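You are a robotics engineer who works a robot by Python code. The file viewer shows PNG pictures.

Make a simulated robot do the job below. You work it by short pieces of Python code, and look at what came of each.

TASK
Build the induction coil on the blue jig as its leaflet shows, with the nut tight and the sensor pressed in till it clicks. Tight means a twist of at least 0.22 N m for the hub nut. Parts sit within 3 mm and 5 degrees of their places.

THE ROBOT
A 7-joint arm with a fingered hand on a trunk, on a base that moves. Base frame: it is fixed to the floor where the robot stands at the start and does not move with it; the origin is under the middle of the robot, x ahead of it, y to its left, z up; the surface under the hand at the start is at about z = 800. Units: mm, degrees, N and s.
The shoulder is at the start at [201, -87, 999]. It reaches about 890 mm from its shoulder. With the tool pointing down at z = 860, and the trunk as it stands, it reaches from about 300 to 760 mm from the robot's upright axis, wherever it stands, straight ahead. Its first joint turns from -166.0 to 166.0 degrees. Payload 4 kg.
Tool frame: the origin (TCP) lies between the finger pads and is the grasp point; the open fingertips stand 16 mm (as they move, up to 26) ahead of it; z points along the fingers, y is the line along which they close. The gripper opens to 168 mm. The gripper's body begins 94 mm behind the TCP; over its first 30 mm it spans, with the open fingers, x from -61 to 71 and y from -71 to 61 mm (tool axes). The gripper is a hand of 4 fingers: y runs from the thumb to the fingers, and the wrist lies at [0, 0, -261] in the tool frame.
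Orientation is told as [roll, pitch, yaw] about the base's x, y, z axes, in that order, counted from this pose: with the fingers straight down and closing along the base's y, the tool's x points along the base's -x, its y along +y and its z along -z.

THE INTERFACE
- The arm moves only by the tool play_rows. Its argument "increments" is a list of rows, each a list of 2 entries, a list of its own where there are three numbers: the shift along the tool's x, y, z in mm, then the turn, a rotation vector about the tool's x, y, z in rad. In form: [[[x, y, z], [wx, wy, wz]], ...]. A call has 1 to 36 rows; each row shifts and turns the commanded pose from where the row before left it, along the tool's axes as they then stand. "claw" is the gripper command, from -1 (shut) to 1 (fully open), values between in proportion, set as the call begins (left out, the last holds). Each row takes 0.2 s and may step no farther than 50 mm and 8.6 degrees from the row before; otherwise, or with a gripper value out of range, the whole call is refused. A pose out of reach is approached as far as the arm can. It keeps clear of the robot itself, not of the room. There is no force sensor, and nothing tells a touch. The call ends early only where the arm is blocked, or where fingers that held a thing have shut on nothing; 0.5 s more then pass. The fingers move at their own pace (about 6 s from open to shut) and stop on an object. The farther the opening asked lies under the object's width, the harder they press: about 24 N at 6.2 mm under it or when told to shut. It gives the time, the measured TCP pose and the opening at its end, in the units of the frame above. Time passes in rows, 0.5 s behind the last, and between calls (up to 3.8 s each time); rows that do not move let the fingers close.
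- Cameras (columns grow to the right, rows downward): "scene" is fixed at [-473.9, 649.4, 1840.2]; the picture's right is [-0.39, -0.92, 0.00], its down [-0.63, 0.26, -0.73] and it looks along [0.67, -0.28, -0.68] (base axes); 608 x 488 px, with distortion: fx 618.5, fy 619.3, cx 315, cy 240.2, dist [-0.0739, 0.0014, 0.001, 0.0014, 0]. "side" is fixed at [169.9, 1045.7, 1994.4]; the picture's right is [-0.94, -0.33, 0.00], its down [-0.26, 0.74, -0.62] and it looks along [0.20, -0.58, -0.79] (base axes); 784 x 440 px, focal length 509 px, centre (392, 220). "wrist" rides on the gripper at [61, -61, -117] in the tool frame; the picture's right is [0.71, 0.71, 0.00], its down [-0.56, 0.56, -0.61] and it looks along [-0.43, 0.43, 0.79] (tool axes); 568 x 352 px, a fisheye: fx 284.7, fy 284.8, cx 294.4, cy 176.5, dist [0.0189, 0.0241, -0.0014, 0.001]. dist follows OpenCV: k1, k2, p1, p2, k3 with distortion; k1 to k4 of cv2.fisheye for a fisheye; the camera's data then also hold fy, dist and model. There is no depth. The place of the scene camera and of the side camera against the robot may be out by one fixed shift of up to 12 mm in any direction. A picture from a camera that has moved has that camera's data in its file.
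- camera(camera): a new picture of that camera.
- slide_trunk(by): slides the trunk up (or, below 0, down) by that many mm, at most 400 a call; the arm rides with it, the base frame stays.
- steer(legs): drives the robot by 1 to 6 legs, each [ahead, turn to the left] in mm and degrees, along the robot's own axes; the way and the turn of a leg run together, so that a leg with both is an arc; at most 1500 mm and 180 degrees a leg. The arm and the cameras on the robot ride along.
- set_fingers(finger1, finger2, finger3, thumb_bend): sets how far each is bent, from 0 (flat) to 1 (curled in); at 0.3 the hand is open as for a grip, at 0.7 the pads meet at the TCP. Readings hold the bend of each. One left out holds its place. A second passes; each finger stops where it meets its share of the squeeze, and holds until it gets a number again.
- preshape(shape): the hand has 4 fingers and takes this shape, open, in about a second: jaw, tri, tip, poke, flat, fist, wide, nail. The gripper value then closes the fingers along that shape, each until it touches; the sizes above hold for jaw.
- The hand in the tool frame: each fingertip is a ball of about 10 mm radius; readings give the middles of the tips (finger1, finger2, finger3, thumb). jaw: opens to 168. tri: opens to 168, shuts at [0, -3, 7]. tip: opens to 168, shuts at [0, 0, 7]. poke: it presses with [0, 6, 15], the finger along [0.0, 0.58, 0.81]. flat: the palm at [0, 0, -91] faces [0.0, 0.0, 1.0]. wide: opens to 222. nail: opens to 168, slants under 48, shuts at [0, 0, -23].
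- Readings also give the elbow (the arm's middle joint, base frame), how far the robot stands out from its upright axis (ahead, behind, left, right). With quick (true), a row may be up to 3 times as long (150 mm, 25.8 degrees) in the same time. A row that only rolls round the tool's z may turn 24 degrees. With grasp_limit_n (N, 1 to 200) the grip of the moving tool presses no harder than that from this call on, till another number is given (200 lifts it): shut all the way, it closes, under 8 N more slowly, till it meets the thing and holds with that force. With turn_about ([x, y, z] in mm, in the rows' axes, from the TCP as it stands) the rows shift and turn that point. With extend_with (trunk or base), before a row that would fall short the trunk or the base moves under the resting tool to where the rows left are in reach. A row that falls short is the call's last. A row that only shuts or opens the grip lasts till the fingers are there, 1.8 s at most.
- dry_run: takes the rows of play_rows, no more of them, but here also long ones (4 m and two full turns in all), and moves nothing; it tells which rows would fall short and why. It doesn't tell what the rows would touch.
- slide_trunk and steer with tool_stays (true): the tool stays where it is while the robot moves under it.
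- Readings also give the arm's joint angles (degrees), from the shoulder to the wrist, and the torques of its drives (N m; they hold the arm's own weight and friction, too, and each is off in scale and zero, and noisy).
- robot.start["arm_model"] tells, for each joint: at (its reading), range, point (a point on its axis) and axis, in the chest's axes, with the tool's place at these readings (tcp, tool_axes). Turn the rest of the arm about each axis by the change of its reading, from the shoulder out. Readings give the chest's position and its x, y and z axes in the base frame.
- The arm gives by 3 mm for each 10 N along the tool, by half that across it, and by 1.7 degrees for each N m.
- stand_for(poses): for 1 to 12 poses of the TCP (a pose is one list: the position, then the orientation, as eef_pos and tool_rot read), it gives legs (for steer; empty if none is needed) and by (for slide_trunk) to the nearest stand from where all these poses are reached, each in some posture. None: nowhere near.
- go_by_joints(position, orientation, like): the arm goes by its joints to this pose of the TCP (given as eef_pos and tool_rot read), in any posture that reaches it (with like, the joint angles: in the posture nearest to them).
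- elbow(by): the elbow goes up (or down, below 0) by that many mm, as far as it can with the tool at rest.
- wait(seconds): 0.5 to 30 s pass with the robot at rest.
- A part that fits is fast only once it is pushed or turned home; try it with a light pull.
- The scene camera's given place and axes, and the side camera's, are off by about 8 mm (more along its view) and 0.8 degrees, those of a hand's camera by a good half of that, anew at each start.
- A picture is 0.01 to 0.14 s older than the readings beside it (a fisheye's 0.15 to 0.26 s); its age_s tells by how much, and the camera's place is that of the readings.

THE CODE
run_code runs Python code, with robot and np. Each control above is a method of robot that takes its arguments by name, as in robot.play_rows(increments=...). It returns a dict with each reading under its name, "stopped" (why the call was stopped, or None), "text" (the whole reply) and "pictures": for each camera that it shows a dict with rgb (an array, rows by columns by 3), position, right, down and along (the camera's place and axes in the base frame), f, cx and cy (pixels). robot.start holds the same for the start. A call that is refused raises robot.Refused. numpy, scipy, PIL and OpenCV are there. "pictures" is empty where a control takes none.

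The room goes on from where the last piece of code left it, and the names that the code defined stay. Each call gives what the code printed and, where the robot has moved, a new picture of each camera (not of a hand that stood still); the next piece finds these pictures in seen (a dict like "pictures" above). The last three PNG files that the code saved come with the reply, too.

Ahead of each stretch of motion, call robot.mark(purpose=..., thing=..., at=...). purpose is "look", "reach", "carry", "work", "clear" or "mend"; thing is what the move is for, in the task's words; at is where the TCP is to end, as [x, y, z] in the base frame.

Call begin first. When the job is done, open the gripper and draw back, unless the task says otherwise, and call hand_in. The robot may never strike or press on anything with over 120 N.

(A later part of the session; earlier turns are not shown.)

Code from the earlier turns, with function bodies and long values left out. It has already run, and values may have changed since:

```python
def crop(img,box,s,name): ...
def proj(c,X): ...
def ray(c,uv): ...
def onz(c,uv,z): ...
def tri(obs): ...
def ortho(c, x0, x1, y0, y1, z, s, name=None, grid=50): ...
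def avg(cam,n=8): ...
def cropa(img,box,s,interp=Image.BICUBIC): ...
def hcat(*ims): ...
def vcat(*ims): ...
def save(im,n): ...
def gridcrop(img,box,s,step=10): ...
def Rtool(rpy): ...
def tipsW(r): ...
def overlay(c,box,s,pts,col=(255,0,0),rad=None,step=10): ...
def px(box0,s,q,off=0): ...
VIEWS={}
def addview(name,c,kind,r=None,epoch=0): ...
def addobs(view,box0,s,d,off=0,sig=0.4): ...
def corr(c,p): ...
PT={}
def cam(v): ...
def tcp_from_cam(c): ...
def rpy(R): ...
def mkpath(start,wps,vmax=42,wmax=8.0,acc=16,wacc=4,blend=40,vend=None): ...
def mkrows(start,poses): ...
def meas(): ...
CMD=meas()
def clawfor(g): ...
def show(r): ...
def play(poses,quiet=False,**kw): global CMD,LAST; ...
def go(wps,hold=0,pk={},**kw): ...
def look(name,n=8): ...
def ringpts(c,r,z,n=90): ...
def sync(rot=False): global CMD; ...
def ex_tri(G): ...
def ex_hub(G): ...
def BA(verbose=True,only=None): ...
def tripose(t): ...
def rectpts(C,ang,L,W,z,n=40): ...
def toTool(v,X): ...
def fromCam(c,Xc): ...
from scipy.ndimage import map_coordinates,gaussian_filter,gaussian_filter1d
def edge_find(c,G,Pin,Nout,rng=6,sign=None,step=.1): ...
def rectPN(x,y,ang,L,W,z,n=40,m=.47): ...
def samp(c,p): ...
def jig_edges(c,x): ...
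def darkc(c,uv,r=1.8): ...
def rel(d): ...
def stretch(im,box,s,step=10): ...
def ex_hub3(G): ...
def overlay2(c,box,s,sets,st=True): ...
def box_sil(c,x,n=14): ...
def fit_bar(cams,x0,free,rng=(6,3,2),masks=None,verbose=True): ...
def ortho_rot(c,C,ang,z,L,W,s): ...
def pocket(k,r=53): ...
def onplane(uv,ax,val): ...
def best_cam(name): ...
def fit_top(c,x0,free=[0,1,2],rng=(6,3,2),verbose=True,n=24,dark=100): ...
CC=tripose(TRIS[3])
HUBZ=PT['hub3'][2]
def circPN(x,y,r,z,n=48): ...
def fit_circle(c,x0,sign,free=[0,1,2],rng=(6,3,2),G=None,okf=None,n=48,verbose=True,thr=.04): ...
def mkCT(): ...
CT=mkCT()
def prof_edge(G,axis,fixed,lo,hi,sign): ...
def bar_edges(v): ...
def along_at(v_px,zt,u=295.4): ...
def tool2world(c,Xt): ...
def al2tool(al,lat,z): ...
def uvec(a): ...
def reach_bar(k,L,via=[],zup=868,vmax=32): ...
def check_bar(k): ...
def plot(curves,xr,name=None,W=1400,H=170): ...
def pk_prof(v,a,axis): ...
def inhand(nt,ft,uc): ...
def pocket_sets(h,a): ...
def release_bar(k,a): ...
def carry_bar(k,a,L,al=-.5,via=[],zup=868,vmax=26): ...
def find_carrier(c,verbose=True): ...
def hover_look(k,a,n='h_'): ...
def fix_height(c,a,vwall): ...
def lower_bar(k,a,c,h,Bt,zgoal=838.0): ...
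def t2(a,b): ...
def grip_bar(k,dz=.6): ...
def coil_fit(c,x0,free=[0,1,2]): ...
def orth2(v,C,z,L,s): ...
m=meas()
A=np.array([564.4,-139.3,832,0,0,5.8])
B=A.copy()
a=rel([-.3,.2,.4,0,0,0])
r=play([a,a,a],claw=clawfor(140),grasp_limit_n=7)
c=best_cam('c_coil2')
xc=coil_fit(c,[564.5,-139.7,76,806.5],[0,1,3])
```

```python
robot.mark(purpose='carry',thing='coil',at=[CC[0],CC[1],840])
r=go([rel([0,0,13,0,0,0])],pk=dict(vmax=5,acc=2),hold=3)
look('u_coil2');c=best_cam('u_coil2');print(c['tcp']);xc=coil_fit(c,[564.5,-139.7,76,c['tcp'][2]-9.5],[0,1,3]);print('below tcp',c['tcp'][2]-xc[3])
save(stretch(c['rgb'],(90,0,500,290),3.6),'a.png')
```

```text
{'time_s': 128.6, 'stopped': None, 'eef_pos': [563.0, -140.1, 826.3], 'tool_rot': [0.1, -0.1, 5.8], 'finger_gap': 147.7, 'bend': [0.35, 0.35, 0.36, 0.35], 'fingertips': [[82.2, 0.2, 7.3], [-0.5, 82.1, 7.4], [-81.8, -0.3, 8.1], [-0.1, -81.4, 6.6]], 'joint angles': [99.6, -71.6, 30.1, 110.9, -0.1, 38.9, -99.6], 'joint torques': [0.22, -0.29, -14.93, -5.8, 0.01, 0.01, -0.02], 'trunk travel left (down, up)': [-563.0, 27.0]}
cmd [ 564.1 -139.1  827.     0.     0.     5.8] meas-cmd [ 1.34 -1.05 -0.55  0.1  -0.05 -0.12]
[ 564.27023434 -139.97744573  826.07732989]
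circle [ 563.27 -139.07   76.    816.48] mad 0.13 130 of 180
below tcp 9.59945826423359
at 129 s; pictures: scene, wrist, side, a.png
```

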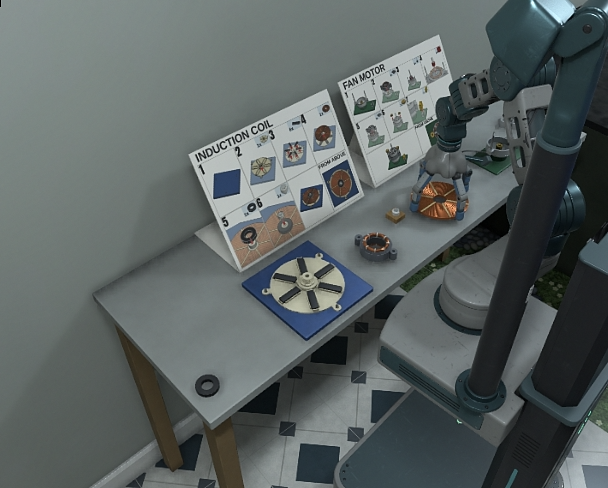

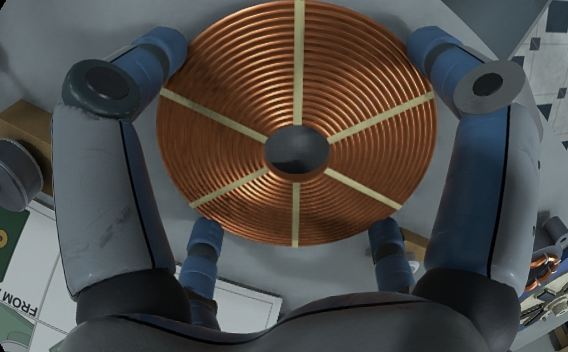

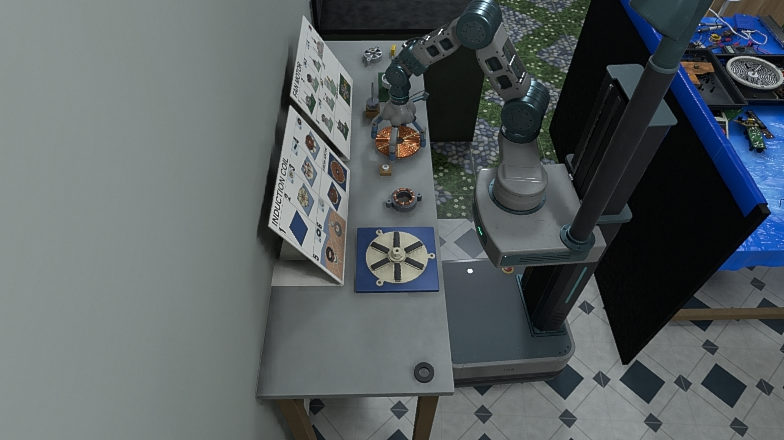

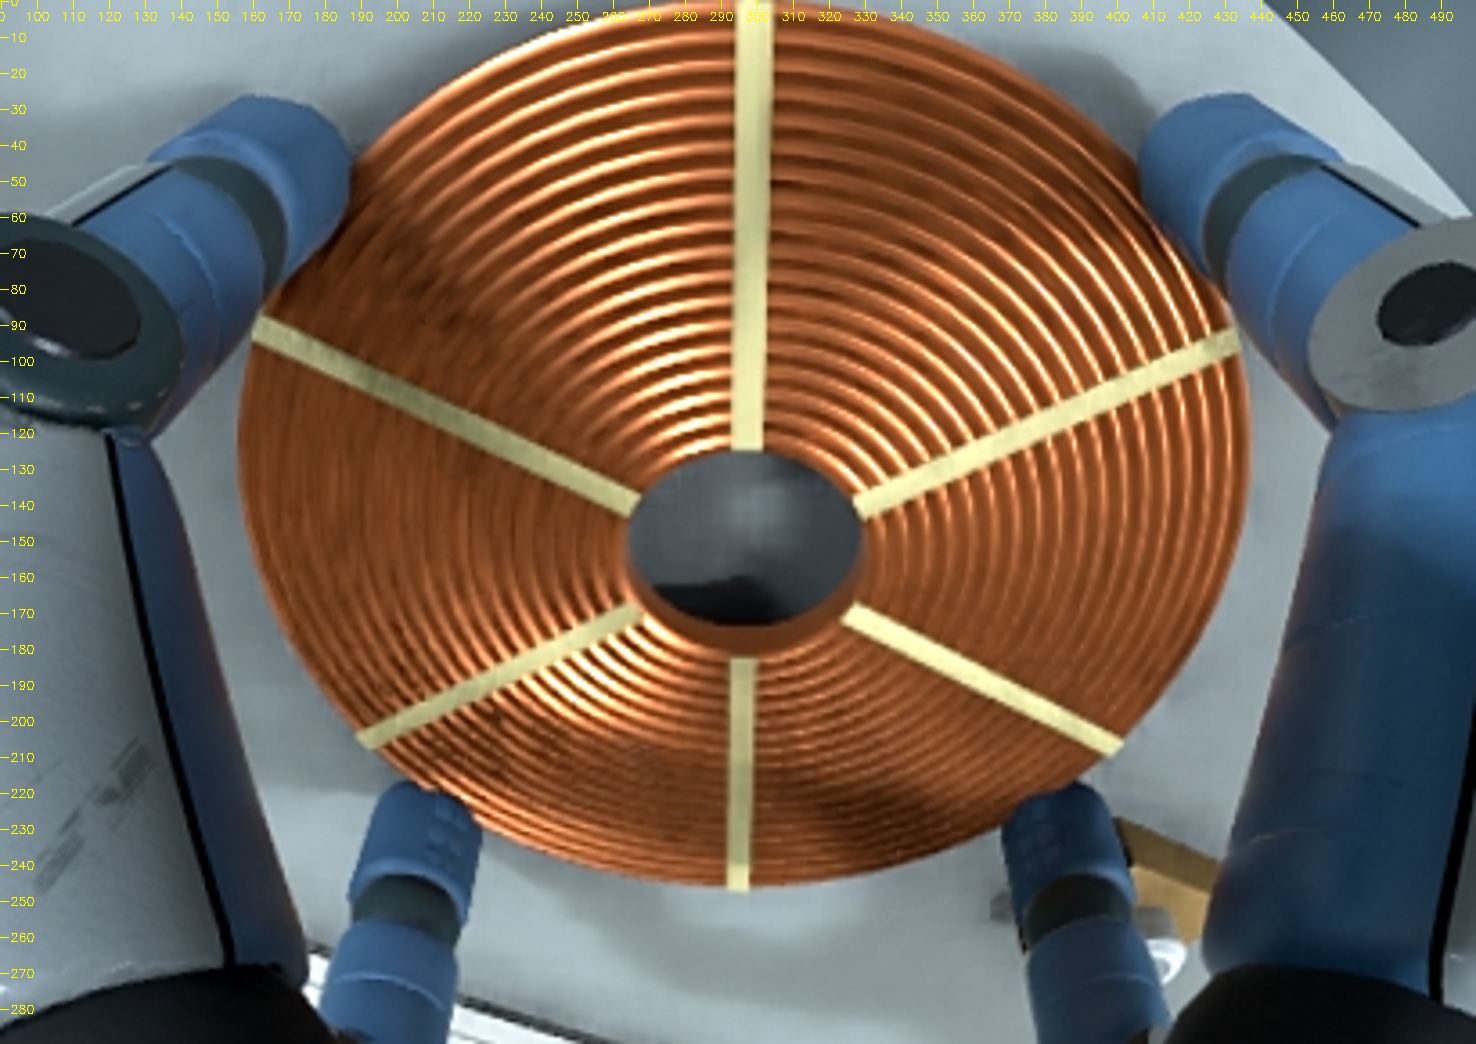

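```python
r=robot.wait(seconds=1);LAST=r;show(r)
look('u_coil3');c=best_cam('u_coil3');xc=coil_fit(c,[564.5,-139.7,76,c['tcp'][2]-9.5],[0,1,3]);print('below tcp',c['tcp'][2]-xc[3], xc[:2]-c['tcp'][:2])
def stripe_angle(c,x,rs=np.arange(25,70,2.)):
    A=np.arange(0,360,.1);im=np.asarray(c['rgb'],float);G=im[...,1]/(im[...,0]+10)
    pr=np.mean([map_coordinates(G,proj(c,np.c_[x[0]+r_*np.cos(np.radians(A)),x[1]+r_*np.sin(np.radians(A)),np.full(len(A),x[3]+.3)]).T[::-1],order=1) for r_ in rs],0)
    out=[]
    for k in range(6):
        m=np.abs((A-(50.85+60*k)+180)%360-180)<9;w=np.clip(pr[m]-(pr[m].max()+pr[m].min())/2,0,None);out.append((A[m]*w).sum()/w.sum()-(50.85+60*k))
    return np.round(out,2)
sa=stripe_angle(c,xc);print(sa,sa.mean())
X=onz(c,[(297,124.7),(295.7,182.2),(264,149),(329,149)],xc[3]);print(np.linalg.norm(X[:,:2]-xc[:2],axis=1))
for v in('r_b5','l_b4','w18'):
    cc=best_cam(v);hh=fit_circle(cc,[*CC[:2],4.5,HUBZ],1,verbose=False);X=onz(cc,[(260.5,55),(335,55)],831);print(v,np.linalg.norm(X[0]-X[1]))
cc=best_cam('l_b6');hh=fit_circle(cc,[*CC[:2],4.5,HUBZ],1,verbose=False)
save(overlay2(cc,(255,180,340,260),12,[ringpts(hh,23,823.8,40),ringpts(hh,16,829.5,30),ringpts(hh,12,HUBZ,30)]),'a.png')
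```

```text
{'time_s': 129.6, 'stopped': None, 'eef_pos': [562.5, -139.9, 826.5], 'tool_rot': [0.1, -0.1, 5.8], 'finger_gap': 136.3, 'bend': [0.41, 0.41, 0.41, 0.37], 'fingertips': [[69.7, -0.4, 8.8], [1.0, 70.5, 9.3], [-69.8, 0.0, 8.8], [0.2, -72.8, 7.6]], 'joint angles': [99.6, -71.6, 30.1, 111.0, -0.1, 38.9, -99.5], 'joint torques': [0.02, -0.35, -13.52, -4.7, 0.03, 0.03, -0.02], 'trunk travel left (down, up)': [-563.0, 27.0]}
circle [ 560.99 -136.8    76.    805.05] mad 0.18 120 of 180
below tcp 21.184918074767552 [-2.79237198  2.92937769]
[-1.8  -2.41 -2.47 -2.02 -1.35 -1.25] -1.883333333333333
[11.71922161 28.24722003 21.25805468 16.35037373]
r_b5 31.814129669971486
l_b4 32.353885836212285
w18 31.371315318089636
at 130 s; pictures: scene, wrist, side, a.png
```

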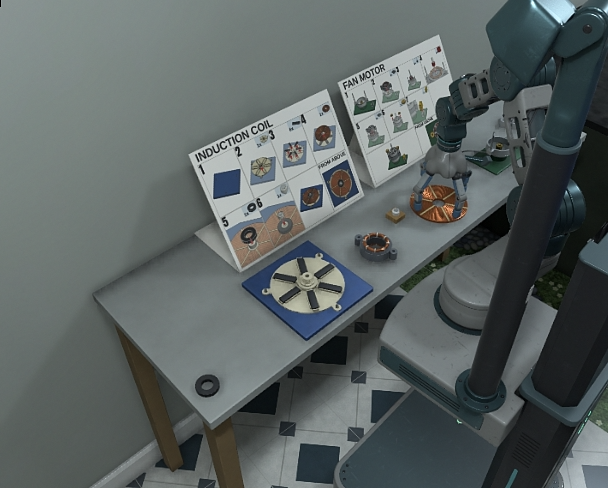

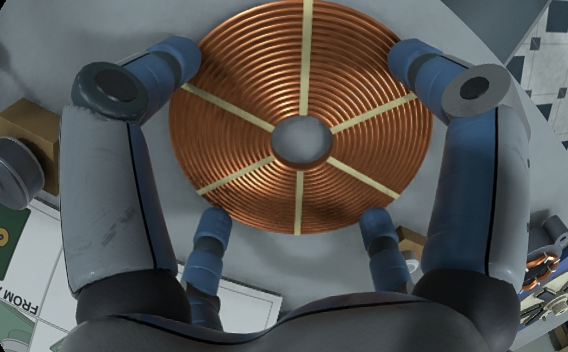

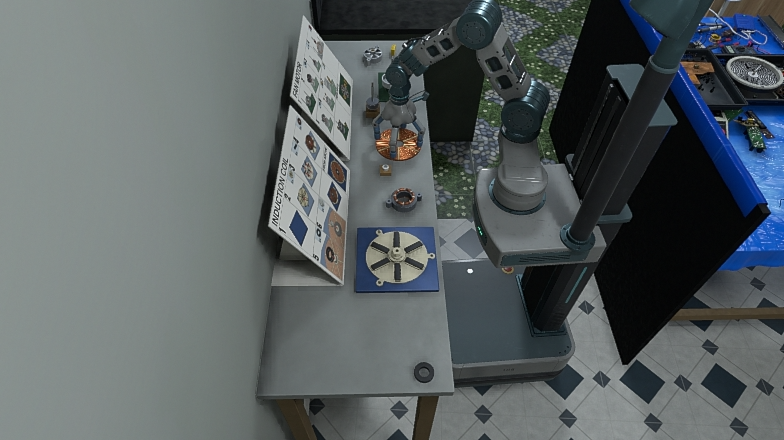

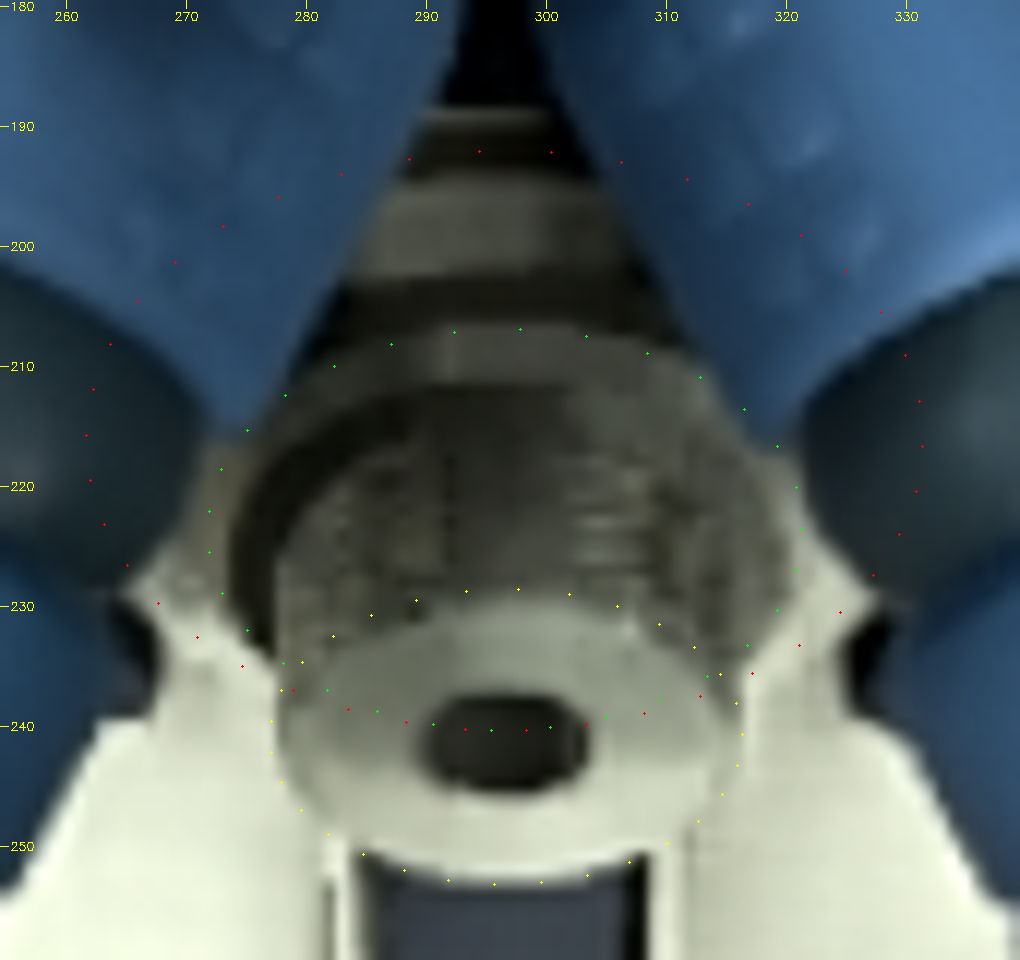

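```python
look('d_coil');c=best_cam('d_coil');xc=coil_fit(c,[561,-137,76,806.5],[0,1]);print(c['tcp'])
robot.mark(purpose='mend',thing='coil',at=[float(xc[0]),float(xc[1]),815])
A=np.array([xc[0]+.6,xc[1]+.1,825,0,0,5.8]);B=A.copy();B[2]=813.4
r=play([CMD+(A-CMD)*t for t in np.linspace(0,1,7)[1:]],claw=1,quiet=True);print(r['finger_gap'],r['fingertips'])
if r['finger_gap']<163: r=play([A],claw=1)
r=go([B],pk=dict(vmax=6,acc=4,vend=2),hold=1)
r=play([B,B],claw=clawfor(138),grasp_limit_n=7)
rr=np.hypot(*np.array(r['fingertips'])[:,:2].T)
if rr.min()>79:
    r=play([B,B,B,B],claw=clawfor(134),grasp_limit_n=20)
look('c_coil3');c=best_cam('c_coil3');print(c['tcp']);xc=coil_fit(c,[*xc[:2],76,806.5],[0,1,3]);print('below tcp',c['tcp'][2]-xc[3])
save(stretch(c['rgb'],(90,0,500,290),3.6),'a.png')
```

```text
circle [ 561.28 -137.52   76.    806.5 ] mad 0.68 123 of 180
[ 563.78577029 -139.73045008  826.23288938]
cmd [ 561.9 -137.4  825.     0.     0.     5.8] meas-cmd [ 1.75 -1.44 -0.51 -0.05 -0.04 -0.02]
166.4 [[92.7, 0.1, 6.1], [0.3, 93.9, 6.0], [-94.9, -0.2, 5.7], [-0.4, -92.4, 6.3]]
{'time_s': 132.9, 'stopped': None, 'eef_pos': [562.8, -139.0, 816.0], 'tool_rot': [0.0, -0.1, 5.8], 'finger_gap': 166.3, 'bend': [0.3, 0.3, 0.3, 0.31], 'fingertips': [[93.4, 0.5, 6.3], [0.3, 93.9, 6.0], [-94.9, -0.2, 5.7], [-0.4, -92.4, 6.3]], 'joint angles': [99.6, -71.7, 31.5, 111.6, 0.0, 36.8, -99.4], 'joint torques': [-0.07, -0.3, -12.45, -4.13, 0.01, -0.01, -0.03], 'trunk travel left (down, up)': [-563.0, 27.0]}
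cmd [ 561.9 -137.4  813.4    0.     0.     5.8] meas-cmd [ 1.2  -1.    1.17 -0.07 -0.05 -0.04]
{'time_s': 134.1, 'stopped': None, 'eef_pos': [563.0, -139.2, 816.2], 'tool_rot': [0.0, 0.0, 5.8], 'finger_gap': 142.3, 'bend': [0.36, 0.35, 0.35, 0.37], 'fingertips': [[81.9, 0.3, 7.3], [-0.7, 83.2, 5.6], [-82.4, -0.1, 7.6], [0.2, -80.0, 6.4]], 'joint angles': [99.5, -71.6, 31.5, 111.5, 0.0, 37.0, -99.5], 'joint torques': [-0.54, -0.11, -11.83, -4.08, 0.0, 0.11, -0.03], 'trunk travel left (down, up)': [-563.0, 27.0]}
cmd [ 561.9 -137.4  813.4    0.     0.     5.8] meas-cmd [ 1.28 -1.16  1.4  -0.05  0.05 -0.03]
{'time_s': 135.1, 'stopped': None, 'eef_pos': [562.9, -139.2, 816.4], 'tool_rot': [0.0, 0.2, 5.8], 'finger_gap': 141.9, 'bend': [0.36, 0.35, 0.36, 0.37], 'fingertips': [[80.9, 0.4, 7.1], [0.3, 82.5, 6.6], [-80.6, 0.0, 6.8], [0.2, -80.0, 6.4]], 'joint angles': [99.5, -71.6, 31.5, 111.5, 0.0, 37.1, -99.5], 'joint torques': [-0.21, -0.44, -11.93, -3.79, -0.05, -0.06, -0.02], 'trunk travel left (down, up)': [-563.0, 27.0]}
cmd [ 561.9 -137.4  813.4    0.     0.     5.8] meas-cmd [ 0.5  -1.31  2.23 -0.03  0.12 -0.09]
[ 562.69325667 -138.81615108  815.71560525]
circle [ 562.11 -136.9    76.    806.95] mad 0.15 135 of 180
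below tcp 8.767362247469237
at 135 s; pictures: scene, wrist, side, a.png
```

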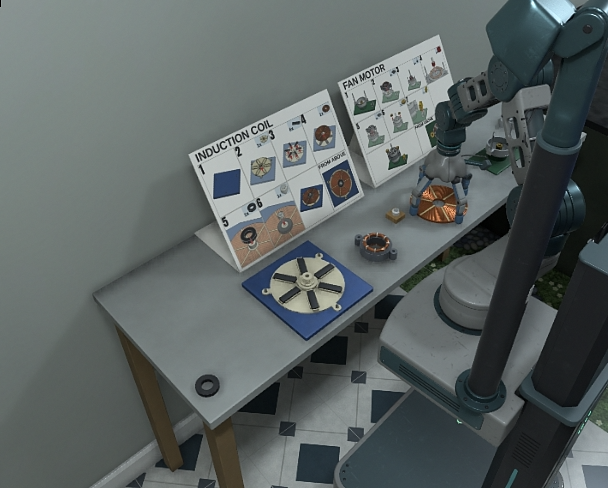

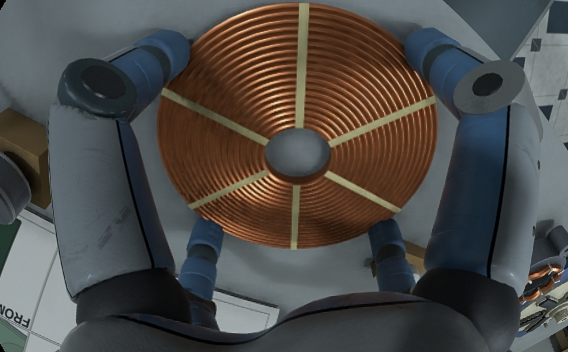

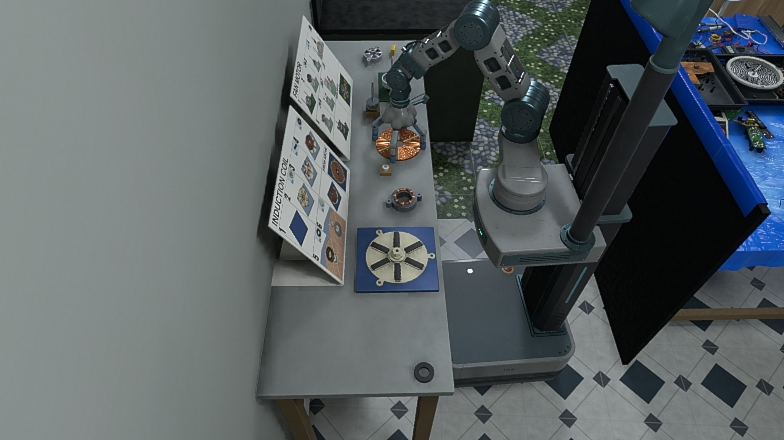

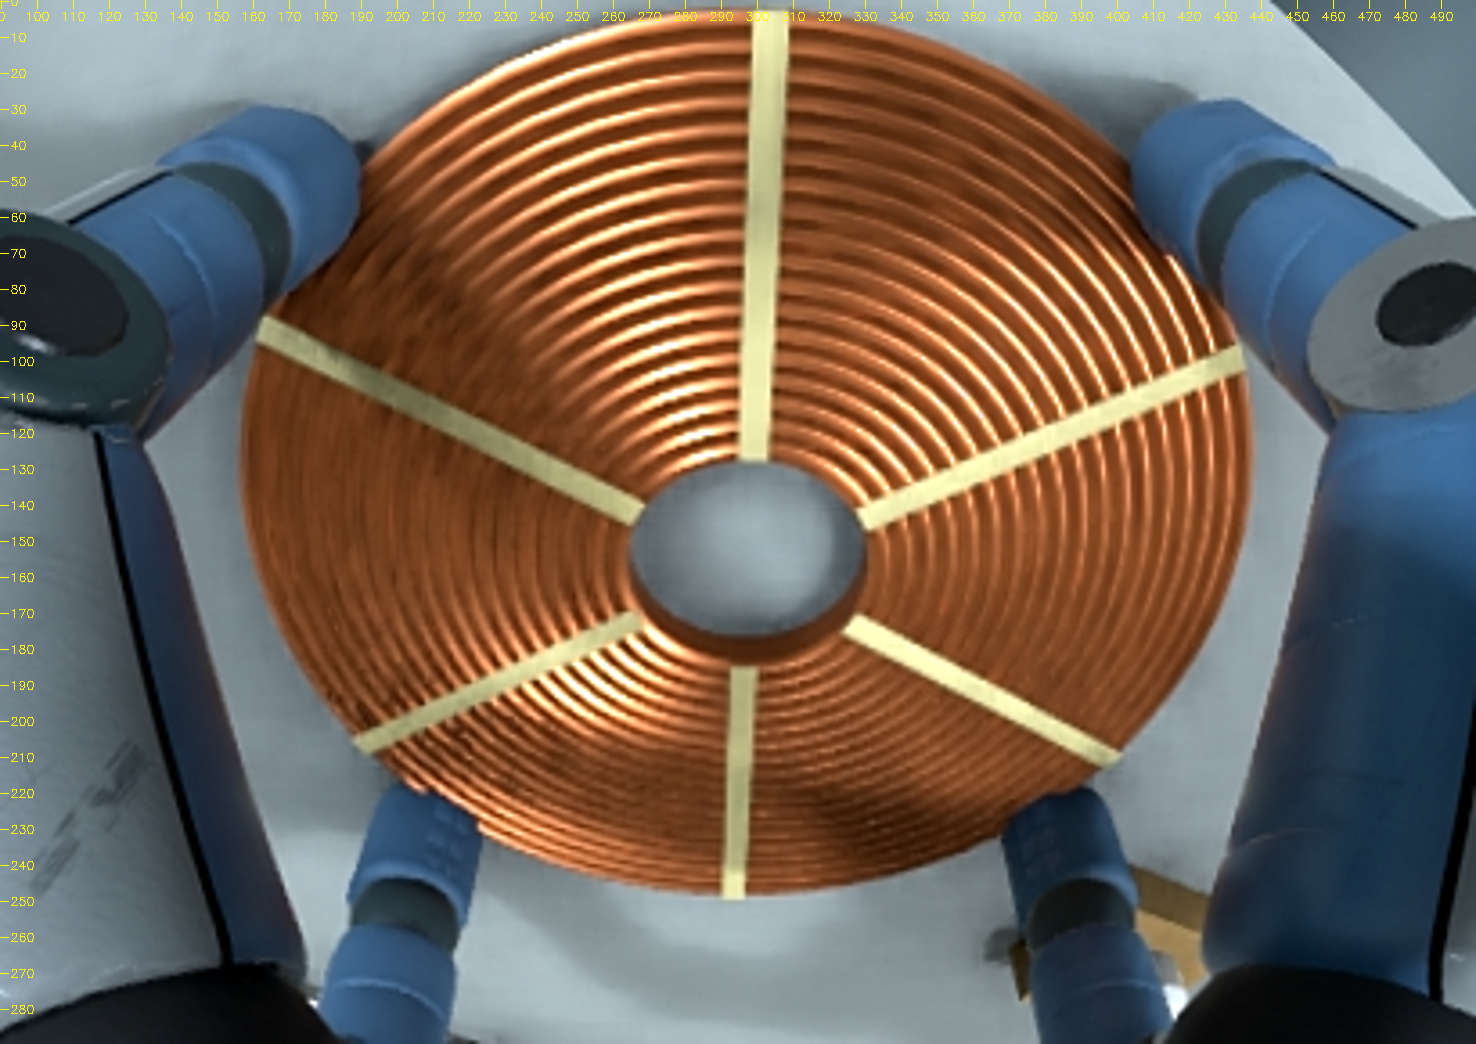

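```python
robot.mark(purpose='carry',thing='coil',at=[CC[0],CC[1],840])
def coil_state(n):
    look(n,4);c=dict(CT,rgb=VIEWS[n]['c']['rgb']);c=best_cam(n)
    x=coil_fit(c,[*c['tcp'][:2],76,c['tcp'][2]-9],[0,1,3]);print('   below tcp %.2f'%(c['tcp'][2]-x[3]),(x[:2]-c['tcp'][:2]).round(2),LAST['finger_gap'],LAST['joint torques'][2:4]);return c,x
r=go([rel([0,0,8.5,0,0,0])],pk=dict(vmax=3,acc=2),hold=3)
c,xc=coil_state('u1')
LAST=robot.wait(seconds=3);c,xc=coil_state('u2');show(LAST)
```

```text
{'time_s': 136.8, 'stopped': None, 'eef_pos': [562.3, -137.3, 821.7], 'tool_rot': [0.1, 0.1, 5.8], 'finger_gap': 141.9, 'bend': [0.36, 0.35, 0.36, 0.37], 'fingertips': [[80.9, 0.4, 7.1], [0.3, 82.5, 6.6], [-80.6, 0.0, 6.8], [0.1, -77.7, 5.9]], 'joint angles': [99.3, -71.6, 30.4, 111.6, -0.1, 37.9, -99.2], 'joint torques': [0.23, -0.28, -15.26, -5.69, 0.01, 0.02, -0.07], 'trunk travel left (down, up)': [-563.0, 27.0]}
cmd [ 561.9 -137.4  821.9    0.     0.     5.8] meas-cmd [ 1.36  0.37 -0.99  0.03  0.02 -0.06]
circle [ 562.29 -135.01   76.    811.72] mad 0.16 133 of 180
   below tcp 9.28 [-0.54  2.02] 141.9 [-15.26, -5.69]
circle [ 562.41 -135.08   76.    811.57] mad 0.18 131 of 180
   below tcp 9.35 [-0.48  2.  ] 142.0 [-15.18, -5.71]
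{'time_s': 139.8, 'stopped': None, 'eef_pos': [562.3, -137.3, 821.6], 'tool_rot': [0.1, -0.1, 5.8], 'finger_gap': 142.0, 'bend': [0.36, 0.35, 0.36, 0.37], 'fingertips': [[80.9, 0.4, 7.1], [0.3, 82.5, 6.6], [-80.6, 0.0, 6.8], [0.1, -77.7, 5.9]], 'joint angles': [99.3, -71.6, 30.5, 111.6, -0.1, 37.9, -99.2], 'joint torques': [-0.03, -0.36, -15.18, -5.71, 0.01, -0.01, -0.05], 'trunk travel left (down, up)': [-563.0, 27.0]}
at 140 s; pictures: scene, wrist, side
```

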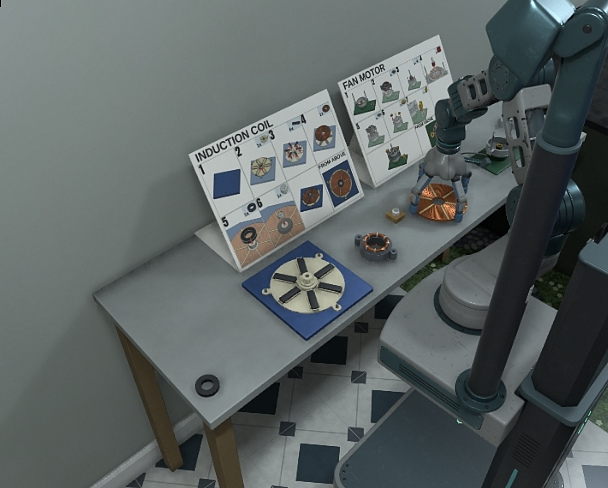

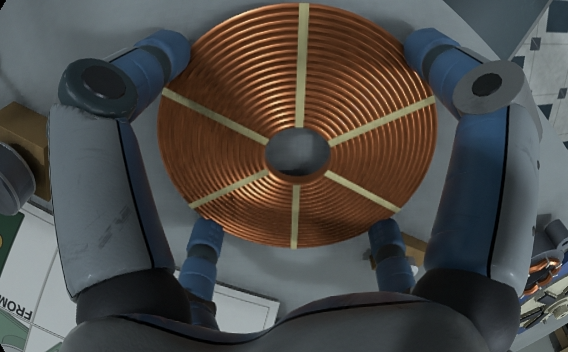

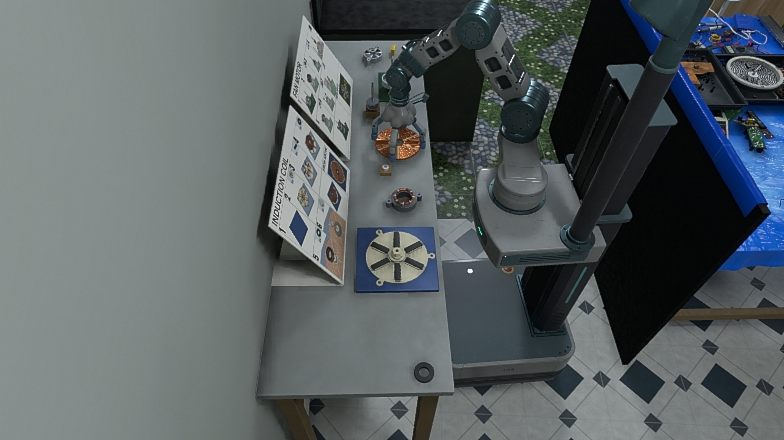

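```python
sa=stripe_angle(c,xc);print(sa);yaw=CMD[5]-sa.mean()
p=np.array([417.6,297.8])-[-.5,2.0]-[.3,0]
up=CMD.copy();up[2]=876
r=go([up,[p[0],p[1],876,0,0,yaw],[p[0],p[1],852,0,0,yaw]],pk=dict(vmax=24,acc=4,blend=14,vend=2),hold=3)
c,xc=coil_state('h_coil');h=fit_circle(c,[*CC[:2],4.5,HUBZ],1);print(c['tcp'],'hub-coil',h[:2]-xc[:2],stripe_angle(c,xc))
save(overlay2(c,(240,105,355,205),10,[ringpts(h,4.5,HUBZ,24),ringpts(xc,16.5,xc[3],36)]),'a.png')
```

```text
[-1.77 -2.52 -2.64 -2.15 -1.27 -1.06]
{'time_s': 146.8, 'stopped': None, 'eef_pos': [419.1, 294.7, 852.3], 'tool_rot': [0.4, 0.0, 7.7], 'finger_gap': 141.9, 'bend': [0.36, 0.35, 0.36, 0.37], 'fingertips': [[80.9, 0.4, 7.1], [0.3, 82.5, 6.6], [-80.6, 0.0, 6.8], [0.1, -77.7, 5.9]], 'joint angles': [64.3, -108.5, 28.3, 107.4, -0.2, 44.0, -29.2], 'joint torques': [0.09, -0.44, -15.31, -6.02, -0.02, 0.04, -0.03], 'trunk travel left (down, up)': [-563.0, 27.0]}
cmd [417.8 295.8 852.    0.    0.    7.7] meas-cmd [ 1.65  0.06  0.    0.28  0.   -0.04]
circle [418.52 297.52  76.   842.61] mad 0.22 23 of 180
   below tcp 9.24 [-0.81  2.09] 141.9 [-15.31, -6.02]
circle [416.46 298.46   4.48 843.49] mad 0.10 48 of 48
[419.32394889 295.42822883 851.85074649] hub-coil [-2.05693938  0.94736539] [-0.09 -0.76 -0.63  0.01  0.67  0.65]
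at 147 s; pictures: scene, wrist, side, a.png
```

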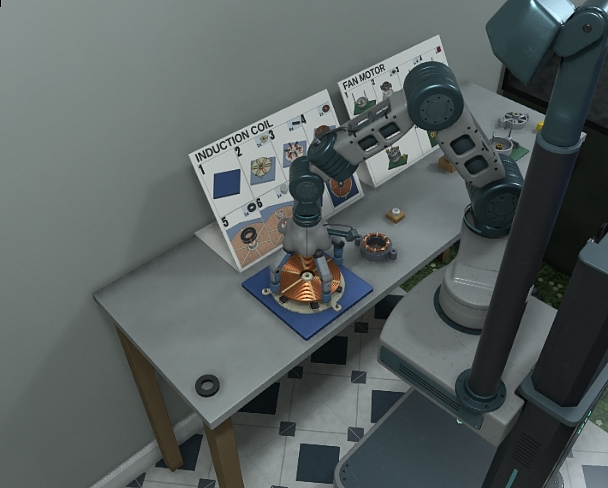

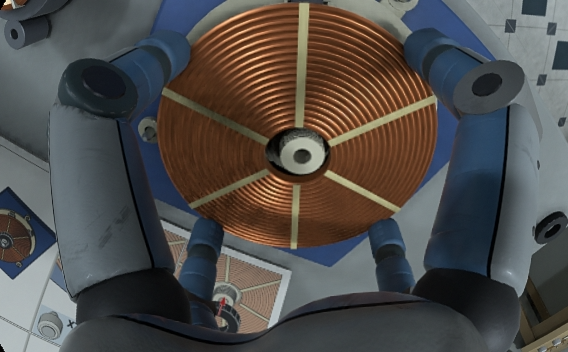

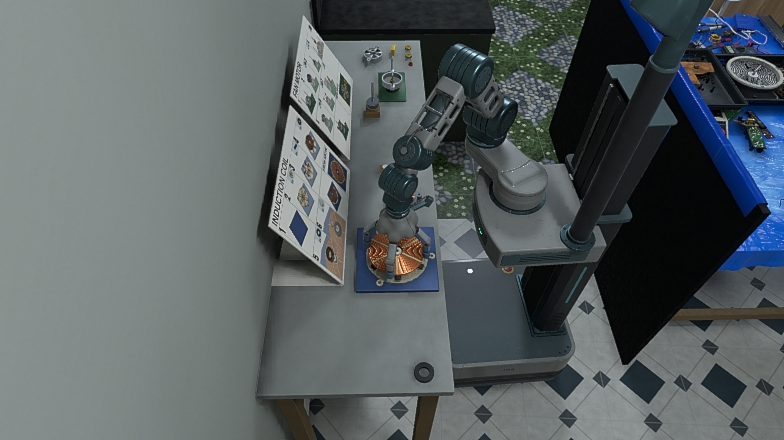

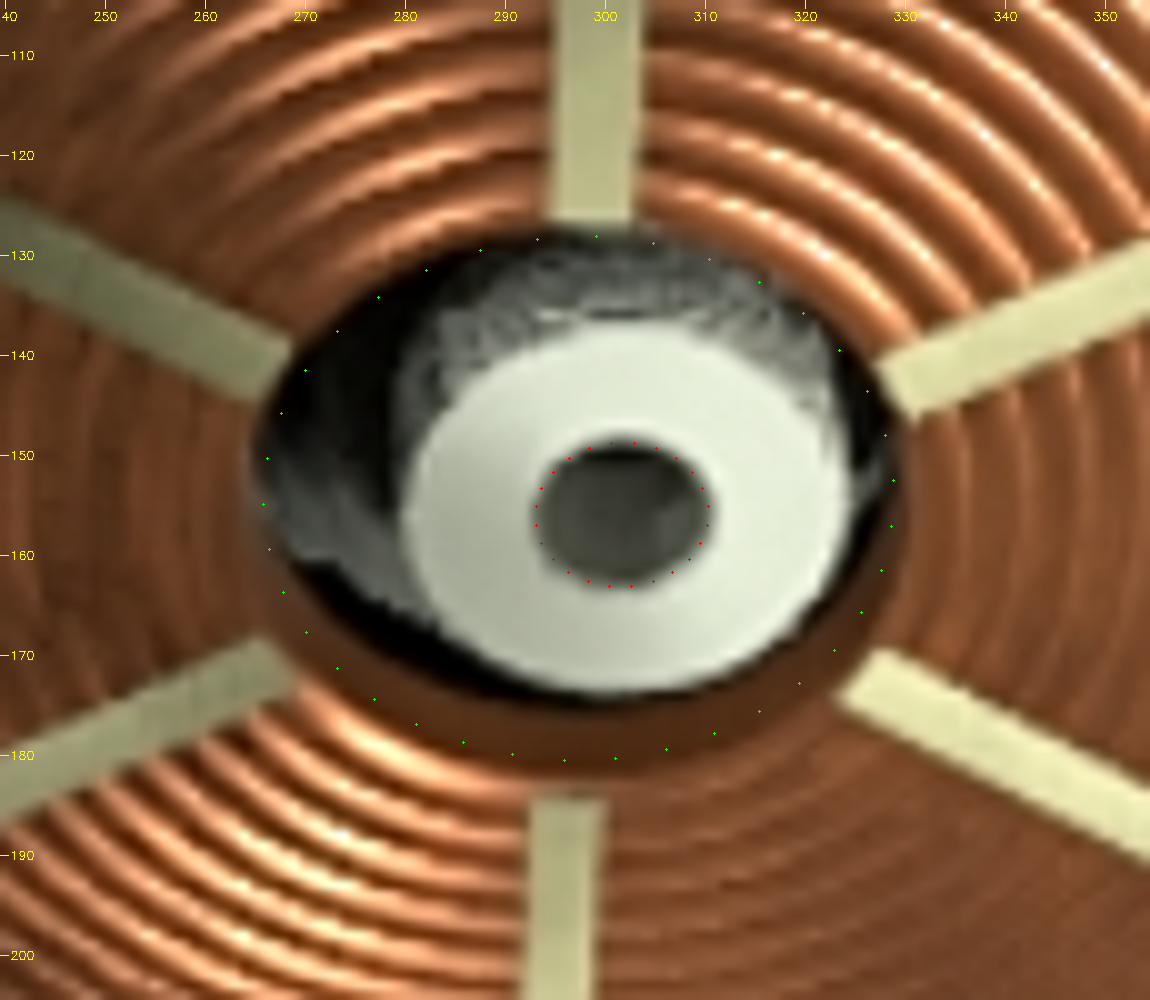

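```python
A=rel([-2.05,.95,-2.5,0,0,0]);B=A.copy();B[2]=838.8
r=go([A,B],pk=dict(vmax=3,acc=2,blend=1),hold=3)
c,xc=coil_state('l_coil');h=fit_circle(c,[*CC[:2],4.5,HUBZ],1);print(c['tcp'],'hub-coil',h[:2]-xc[:2],stripe_angle(c,xc))
save(overlay2(c,(240,105,355,205),10,[ringpts(h,15.5,829.5,24),ringpts(xc,17,xc[3],36)]),'a.png')
```

```text
{'time_s': 149.1, 'stopped': None, 'eef_pos': [417.6, 296.1, 842.3], 'tool_rot': [0.4, 0.0, 7.7], 'finger_gap': 142.0, 'bend': [0.36, 0.35, 0.36, 0.37], 'fingertips': [[80.9, 0.4, 7.1], [0.3, 82.5, 6.6], [-80.6, 0.0, 6.8], [0.1, -77.7, 5.9]], 'joint angles': [63.9, -108.5, 29.7, 107.7, -0.1, 42.3, -28.8], 'joint torques': [-0.04, -0.31, -12.97, -4.9, -0.07, -0.21, -0.03], 'trunk travel left (down, up)': [-563.0, 27.0]}
cmd [415.8 296.8 838.8   0.    0.    7.7] meas-cmd [ 2.32  1.34  3.02  0.25 -0.04 -0.06]
circle [416.99 299.29  76.   832.57] mad 0.31 19 of 180
   below tcp 9.18 [-0.89  2.04] 142.0 [-12.97, -4.9]
circle [416.99 299.11   4.42 843.49] mad 0.09 48 of 48
[417.8845765  297.24424373 841.75779248] hub-coil [-0.00211848 -0.17555737] [-0.16 -1.16 -1.01  0.02  1.11  1.07]
at 149 s; pictures: scene, wrist, side, a.png
```

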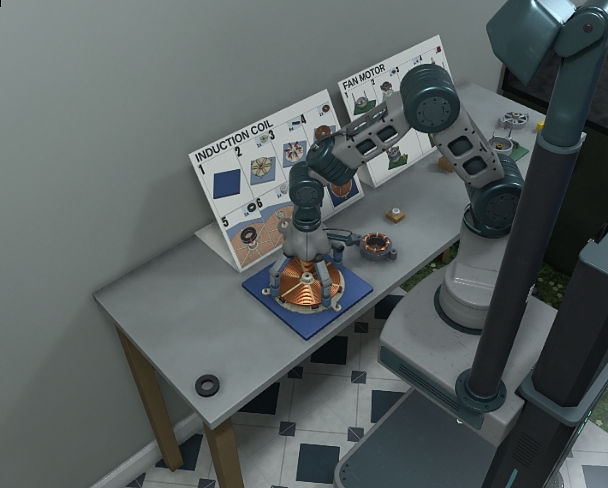

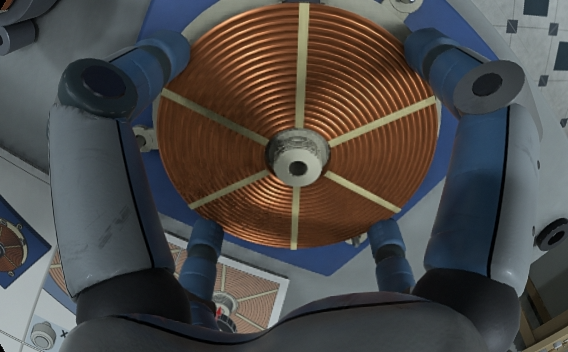

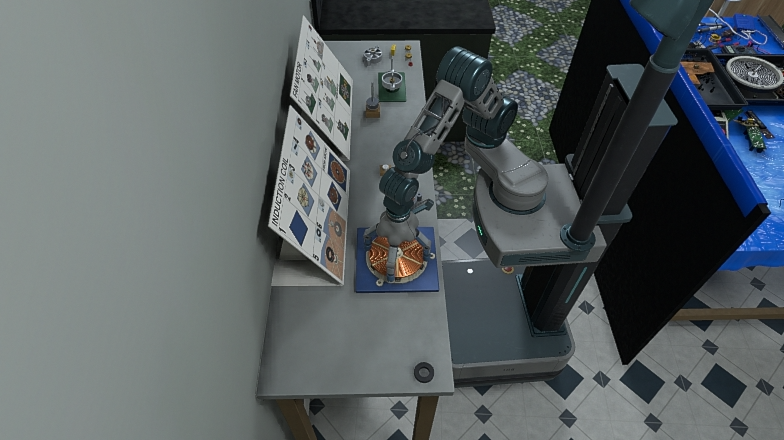

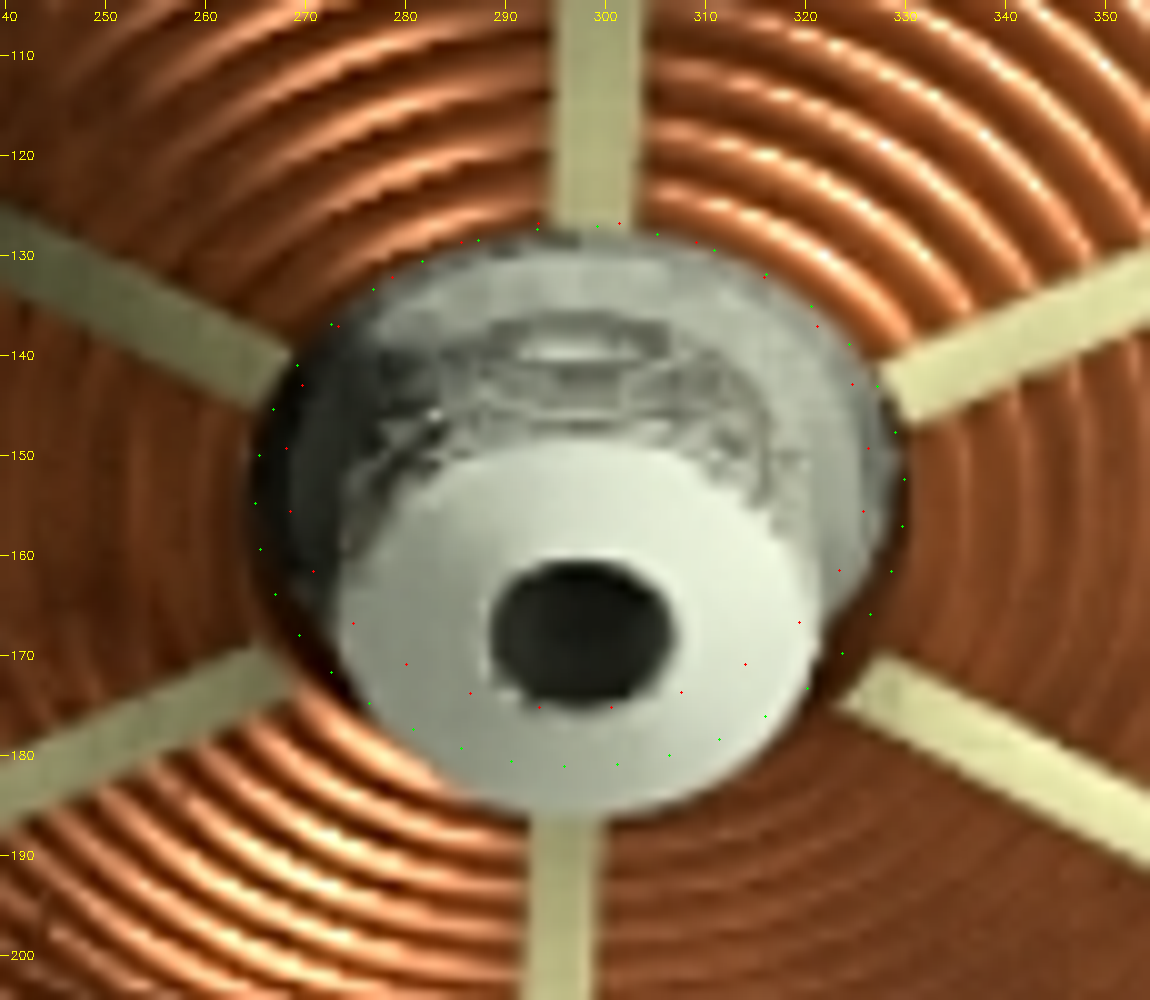

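```python
robot.mark(purpose='clear',thing='coil',at=CMD[:3].tolist())
a=rel([0,0,1.5,0,0,0])
r=play([a,a,a],claw=1)
look('r_coil');c=best_cam('r_coil')
def coil_fit2(c,x0,free=[0,1,3]):
    im=np.asarray(c['rgb'],float);G=(im[...,0]-im[...,1])/(im.sum(2)+20)*4
    return fit_circle(c,x0,-1,G=G,n=180,free=free,okf=lambda a,b,P,N:(a[:,0]>1.25*a[:,1])&(b[:,0]<1.08*b[:,1])&~((b[:,2]>1.3*b[:,0])&(b[:,2]<1.6*b[:,1])))
xc=coil_fit2(c,[*CC[:2],76,832.5]);h=fit_circle(c,[*CC[:2],4.5,HUBZ],1);print(h[:2]-xc[:2],stripe_angle(c,xc))
N0=PT['nut']
sets=[np.vstack([ringpts(N0,r_,z,24) for r_ in(24,12.5)]) for z in(799.7,808.7)]
ims=[]
for v,s in(('w1',12),('h_b6',10),('r_coil',10),('scene',12),('side',12)):
    cc=cam(v) if v in('w1','scene','side') else best_cam(v);u=proj(cc,N0)[0].astype(int);w=int(200/s)
    ims.append(overlay2(cc,(u[0]-w,u[1]-w,u[0]+w,u[1]+w),s,sets))
save(vcat(hcat(*ims[:3]),hcat(*ims[3:])),'a.png')
```

```text
{'time_s': 150.1, 'stopped': None, 'eef_pos': [415.8, 294.5, 840.7], 'tool_rot': [0.4, 0.0, 7.7], 'finger_gap': 167.5, 'bend': [0.3, 0.29, 0.3, 0.29], 'fingertips': [[92.3, -0.6, 6.7], [-0.3, 94.2, 7.7], [-95.0, -0.2, 5.7], [0.0, -93.6, 6.2]], 'joint angles': [64.0, -108.6, 29.8, 108.0, -0.2, 42.0, -28.8], 'joint torques': [0.31, -0.34, -13.68, -5.05, -0.04, 0.02, -0.04], 'trunk travel left (down, up)': [-563.0, 27.0]}
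cmd [415.8 296.8 840.3   0.    0.    7.7] meas-cmd [ 1.02 -0.49  0.9   0.36  0.08  0.03]
circle [416.27 298.14  76.   833.53] mad 0.38 93 of 180
circle [416.1  298.26   4.44 843.49] mad 0.10 48 of 48
[-0.16975518  0.11436923] [ 0.33 -0.38 -0.63 -0.31  0.33  0.68]
at 150 s; pictures: scene, wrist, side, a.png
```

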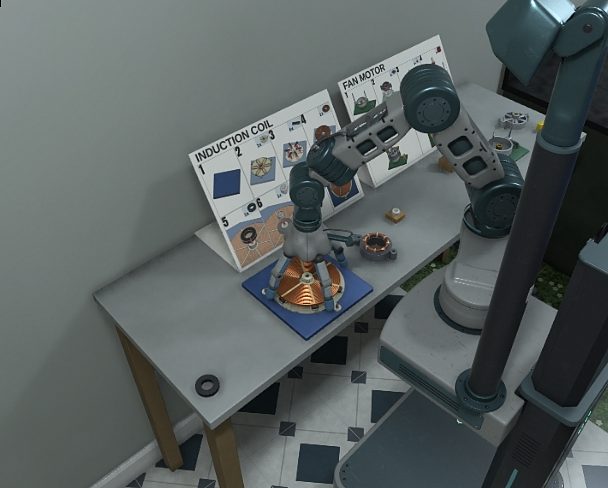

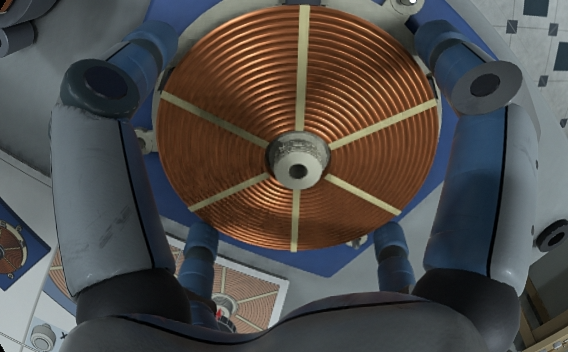

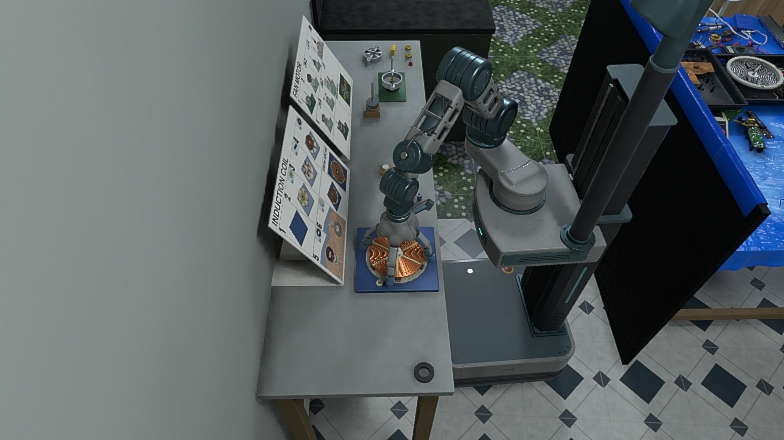

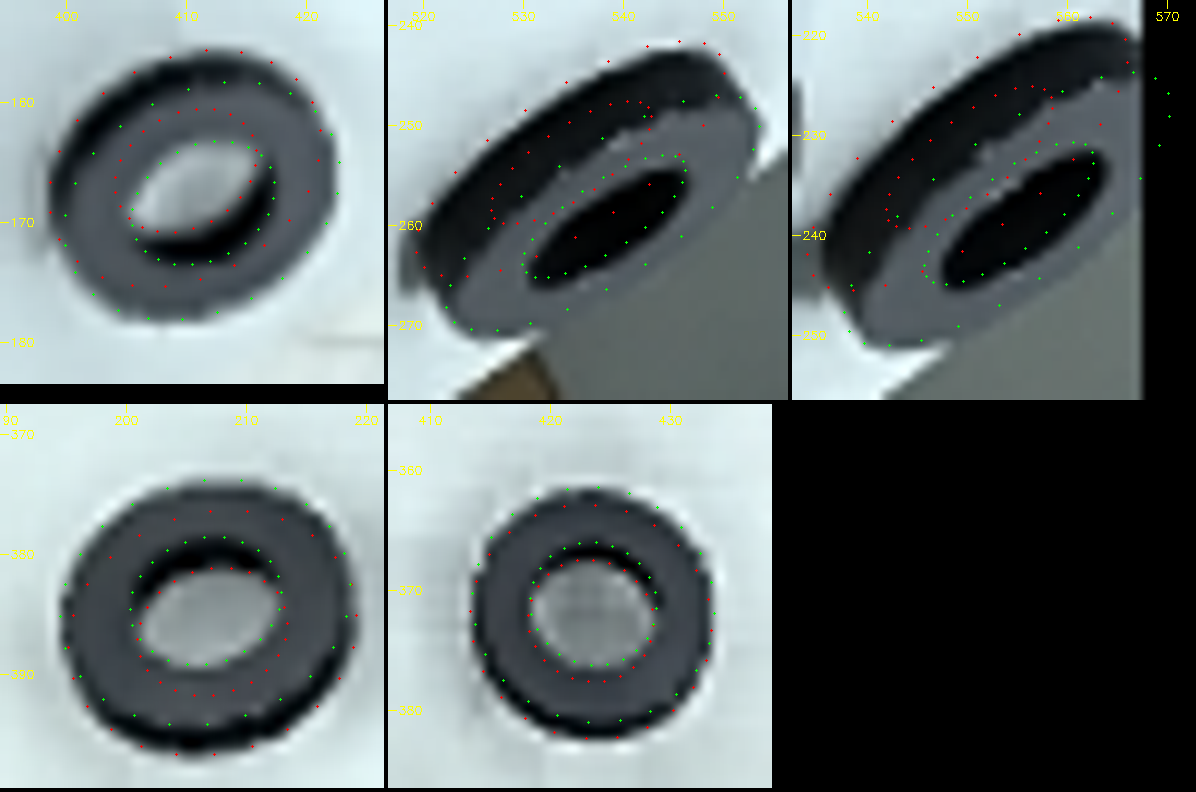

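```python
robot.mark(purpose='reach',thing='hub nut',at=[249.3,581.7,818])
up=CMD.copy();up[2]=880
p1=mkpath(CMD,[up,[249.6,581.9,862,0,0,78],[249.6,581.9,816.8,0,0,78]],vmax=26,acc=10,blend=20,vend=3)
print(len(p1),p1[:4].round(1));print(robot.dry_run(increments=mkrows(CMD,p1))['text'])
r=play(p1[:2],quiet=True)
r=play(list(p1[2:])+[p1[-1]]*3,claw=clawfor(68))
look('g_nut');c=best_cam('g_nut');print(c['tcp'])
save(overlay2(c,(200,70,390,240),6,[np.vstack([ringpts(N0,r_,z,24) for r_ in(24,12.5)]) for z in(799.7,808.7)]),'a.png')
```

```text
19 [[415.8 296.8 846.1   0.    0.    7.7]
 [415.7 296.8 861.6   0.    0.    7.7]
 [408.4 309.4 878.8   0.    0.   10.8]
 [395.7 331.1 877.8   0.    0.   16.2]]
every row is in reach
fingertips at the last pose, as now bent (base frame): [[232.0, 490.0, 809.0], [159.0, 601.0, 809.0], [271.0, 673.0, 811.0], [343.0, 562.0, 811.0]]
cmd [415.7 296.8 861.6   0.    0.    7.7] meas-cmd [ 0.46 -0.53 -0.09  0.26  0.09  0.02]
{'time_s': 155.1, 'stopped': None, 'eef_pos': [250.4, 581.9, 817.6], 'tool_rot': [-0.1, -0.2, 78.0], 'finger_gap': 67.4, 'bend': [0.54, 0.54, 0.54, 0.54], 'fingertips': [[43.0, 0.0, 6.9], [0.0, 44.9, 7.1], [-43.8, -0.6, 7.2], [0.1, -43.2, 7.5]], 'joint angles': [11.6, -84.7, 56.5, 63.9, 0.2, 59.4, -70.8], 'joint torques': [0.43, 0.34, -16.14, -5.05, 0.26, -0.07, -0.05], 'trunk travel left (down, up)': [-563.0, 27.0]}
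cmd [249.6 581.9 816.8   0.    0.   78. ] meas-cmd [ 1.69  0.69  0.44 -0.11 -0.14  0.  ]
[250.89425867 582.39261683 817.11833355]
at 155 s; pictures: scene, wrist, side, a.png
```

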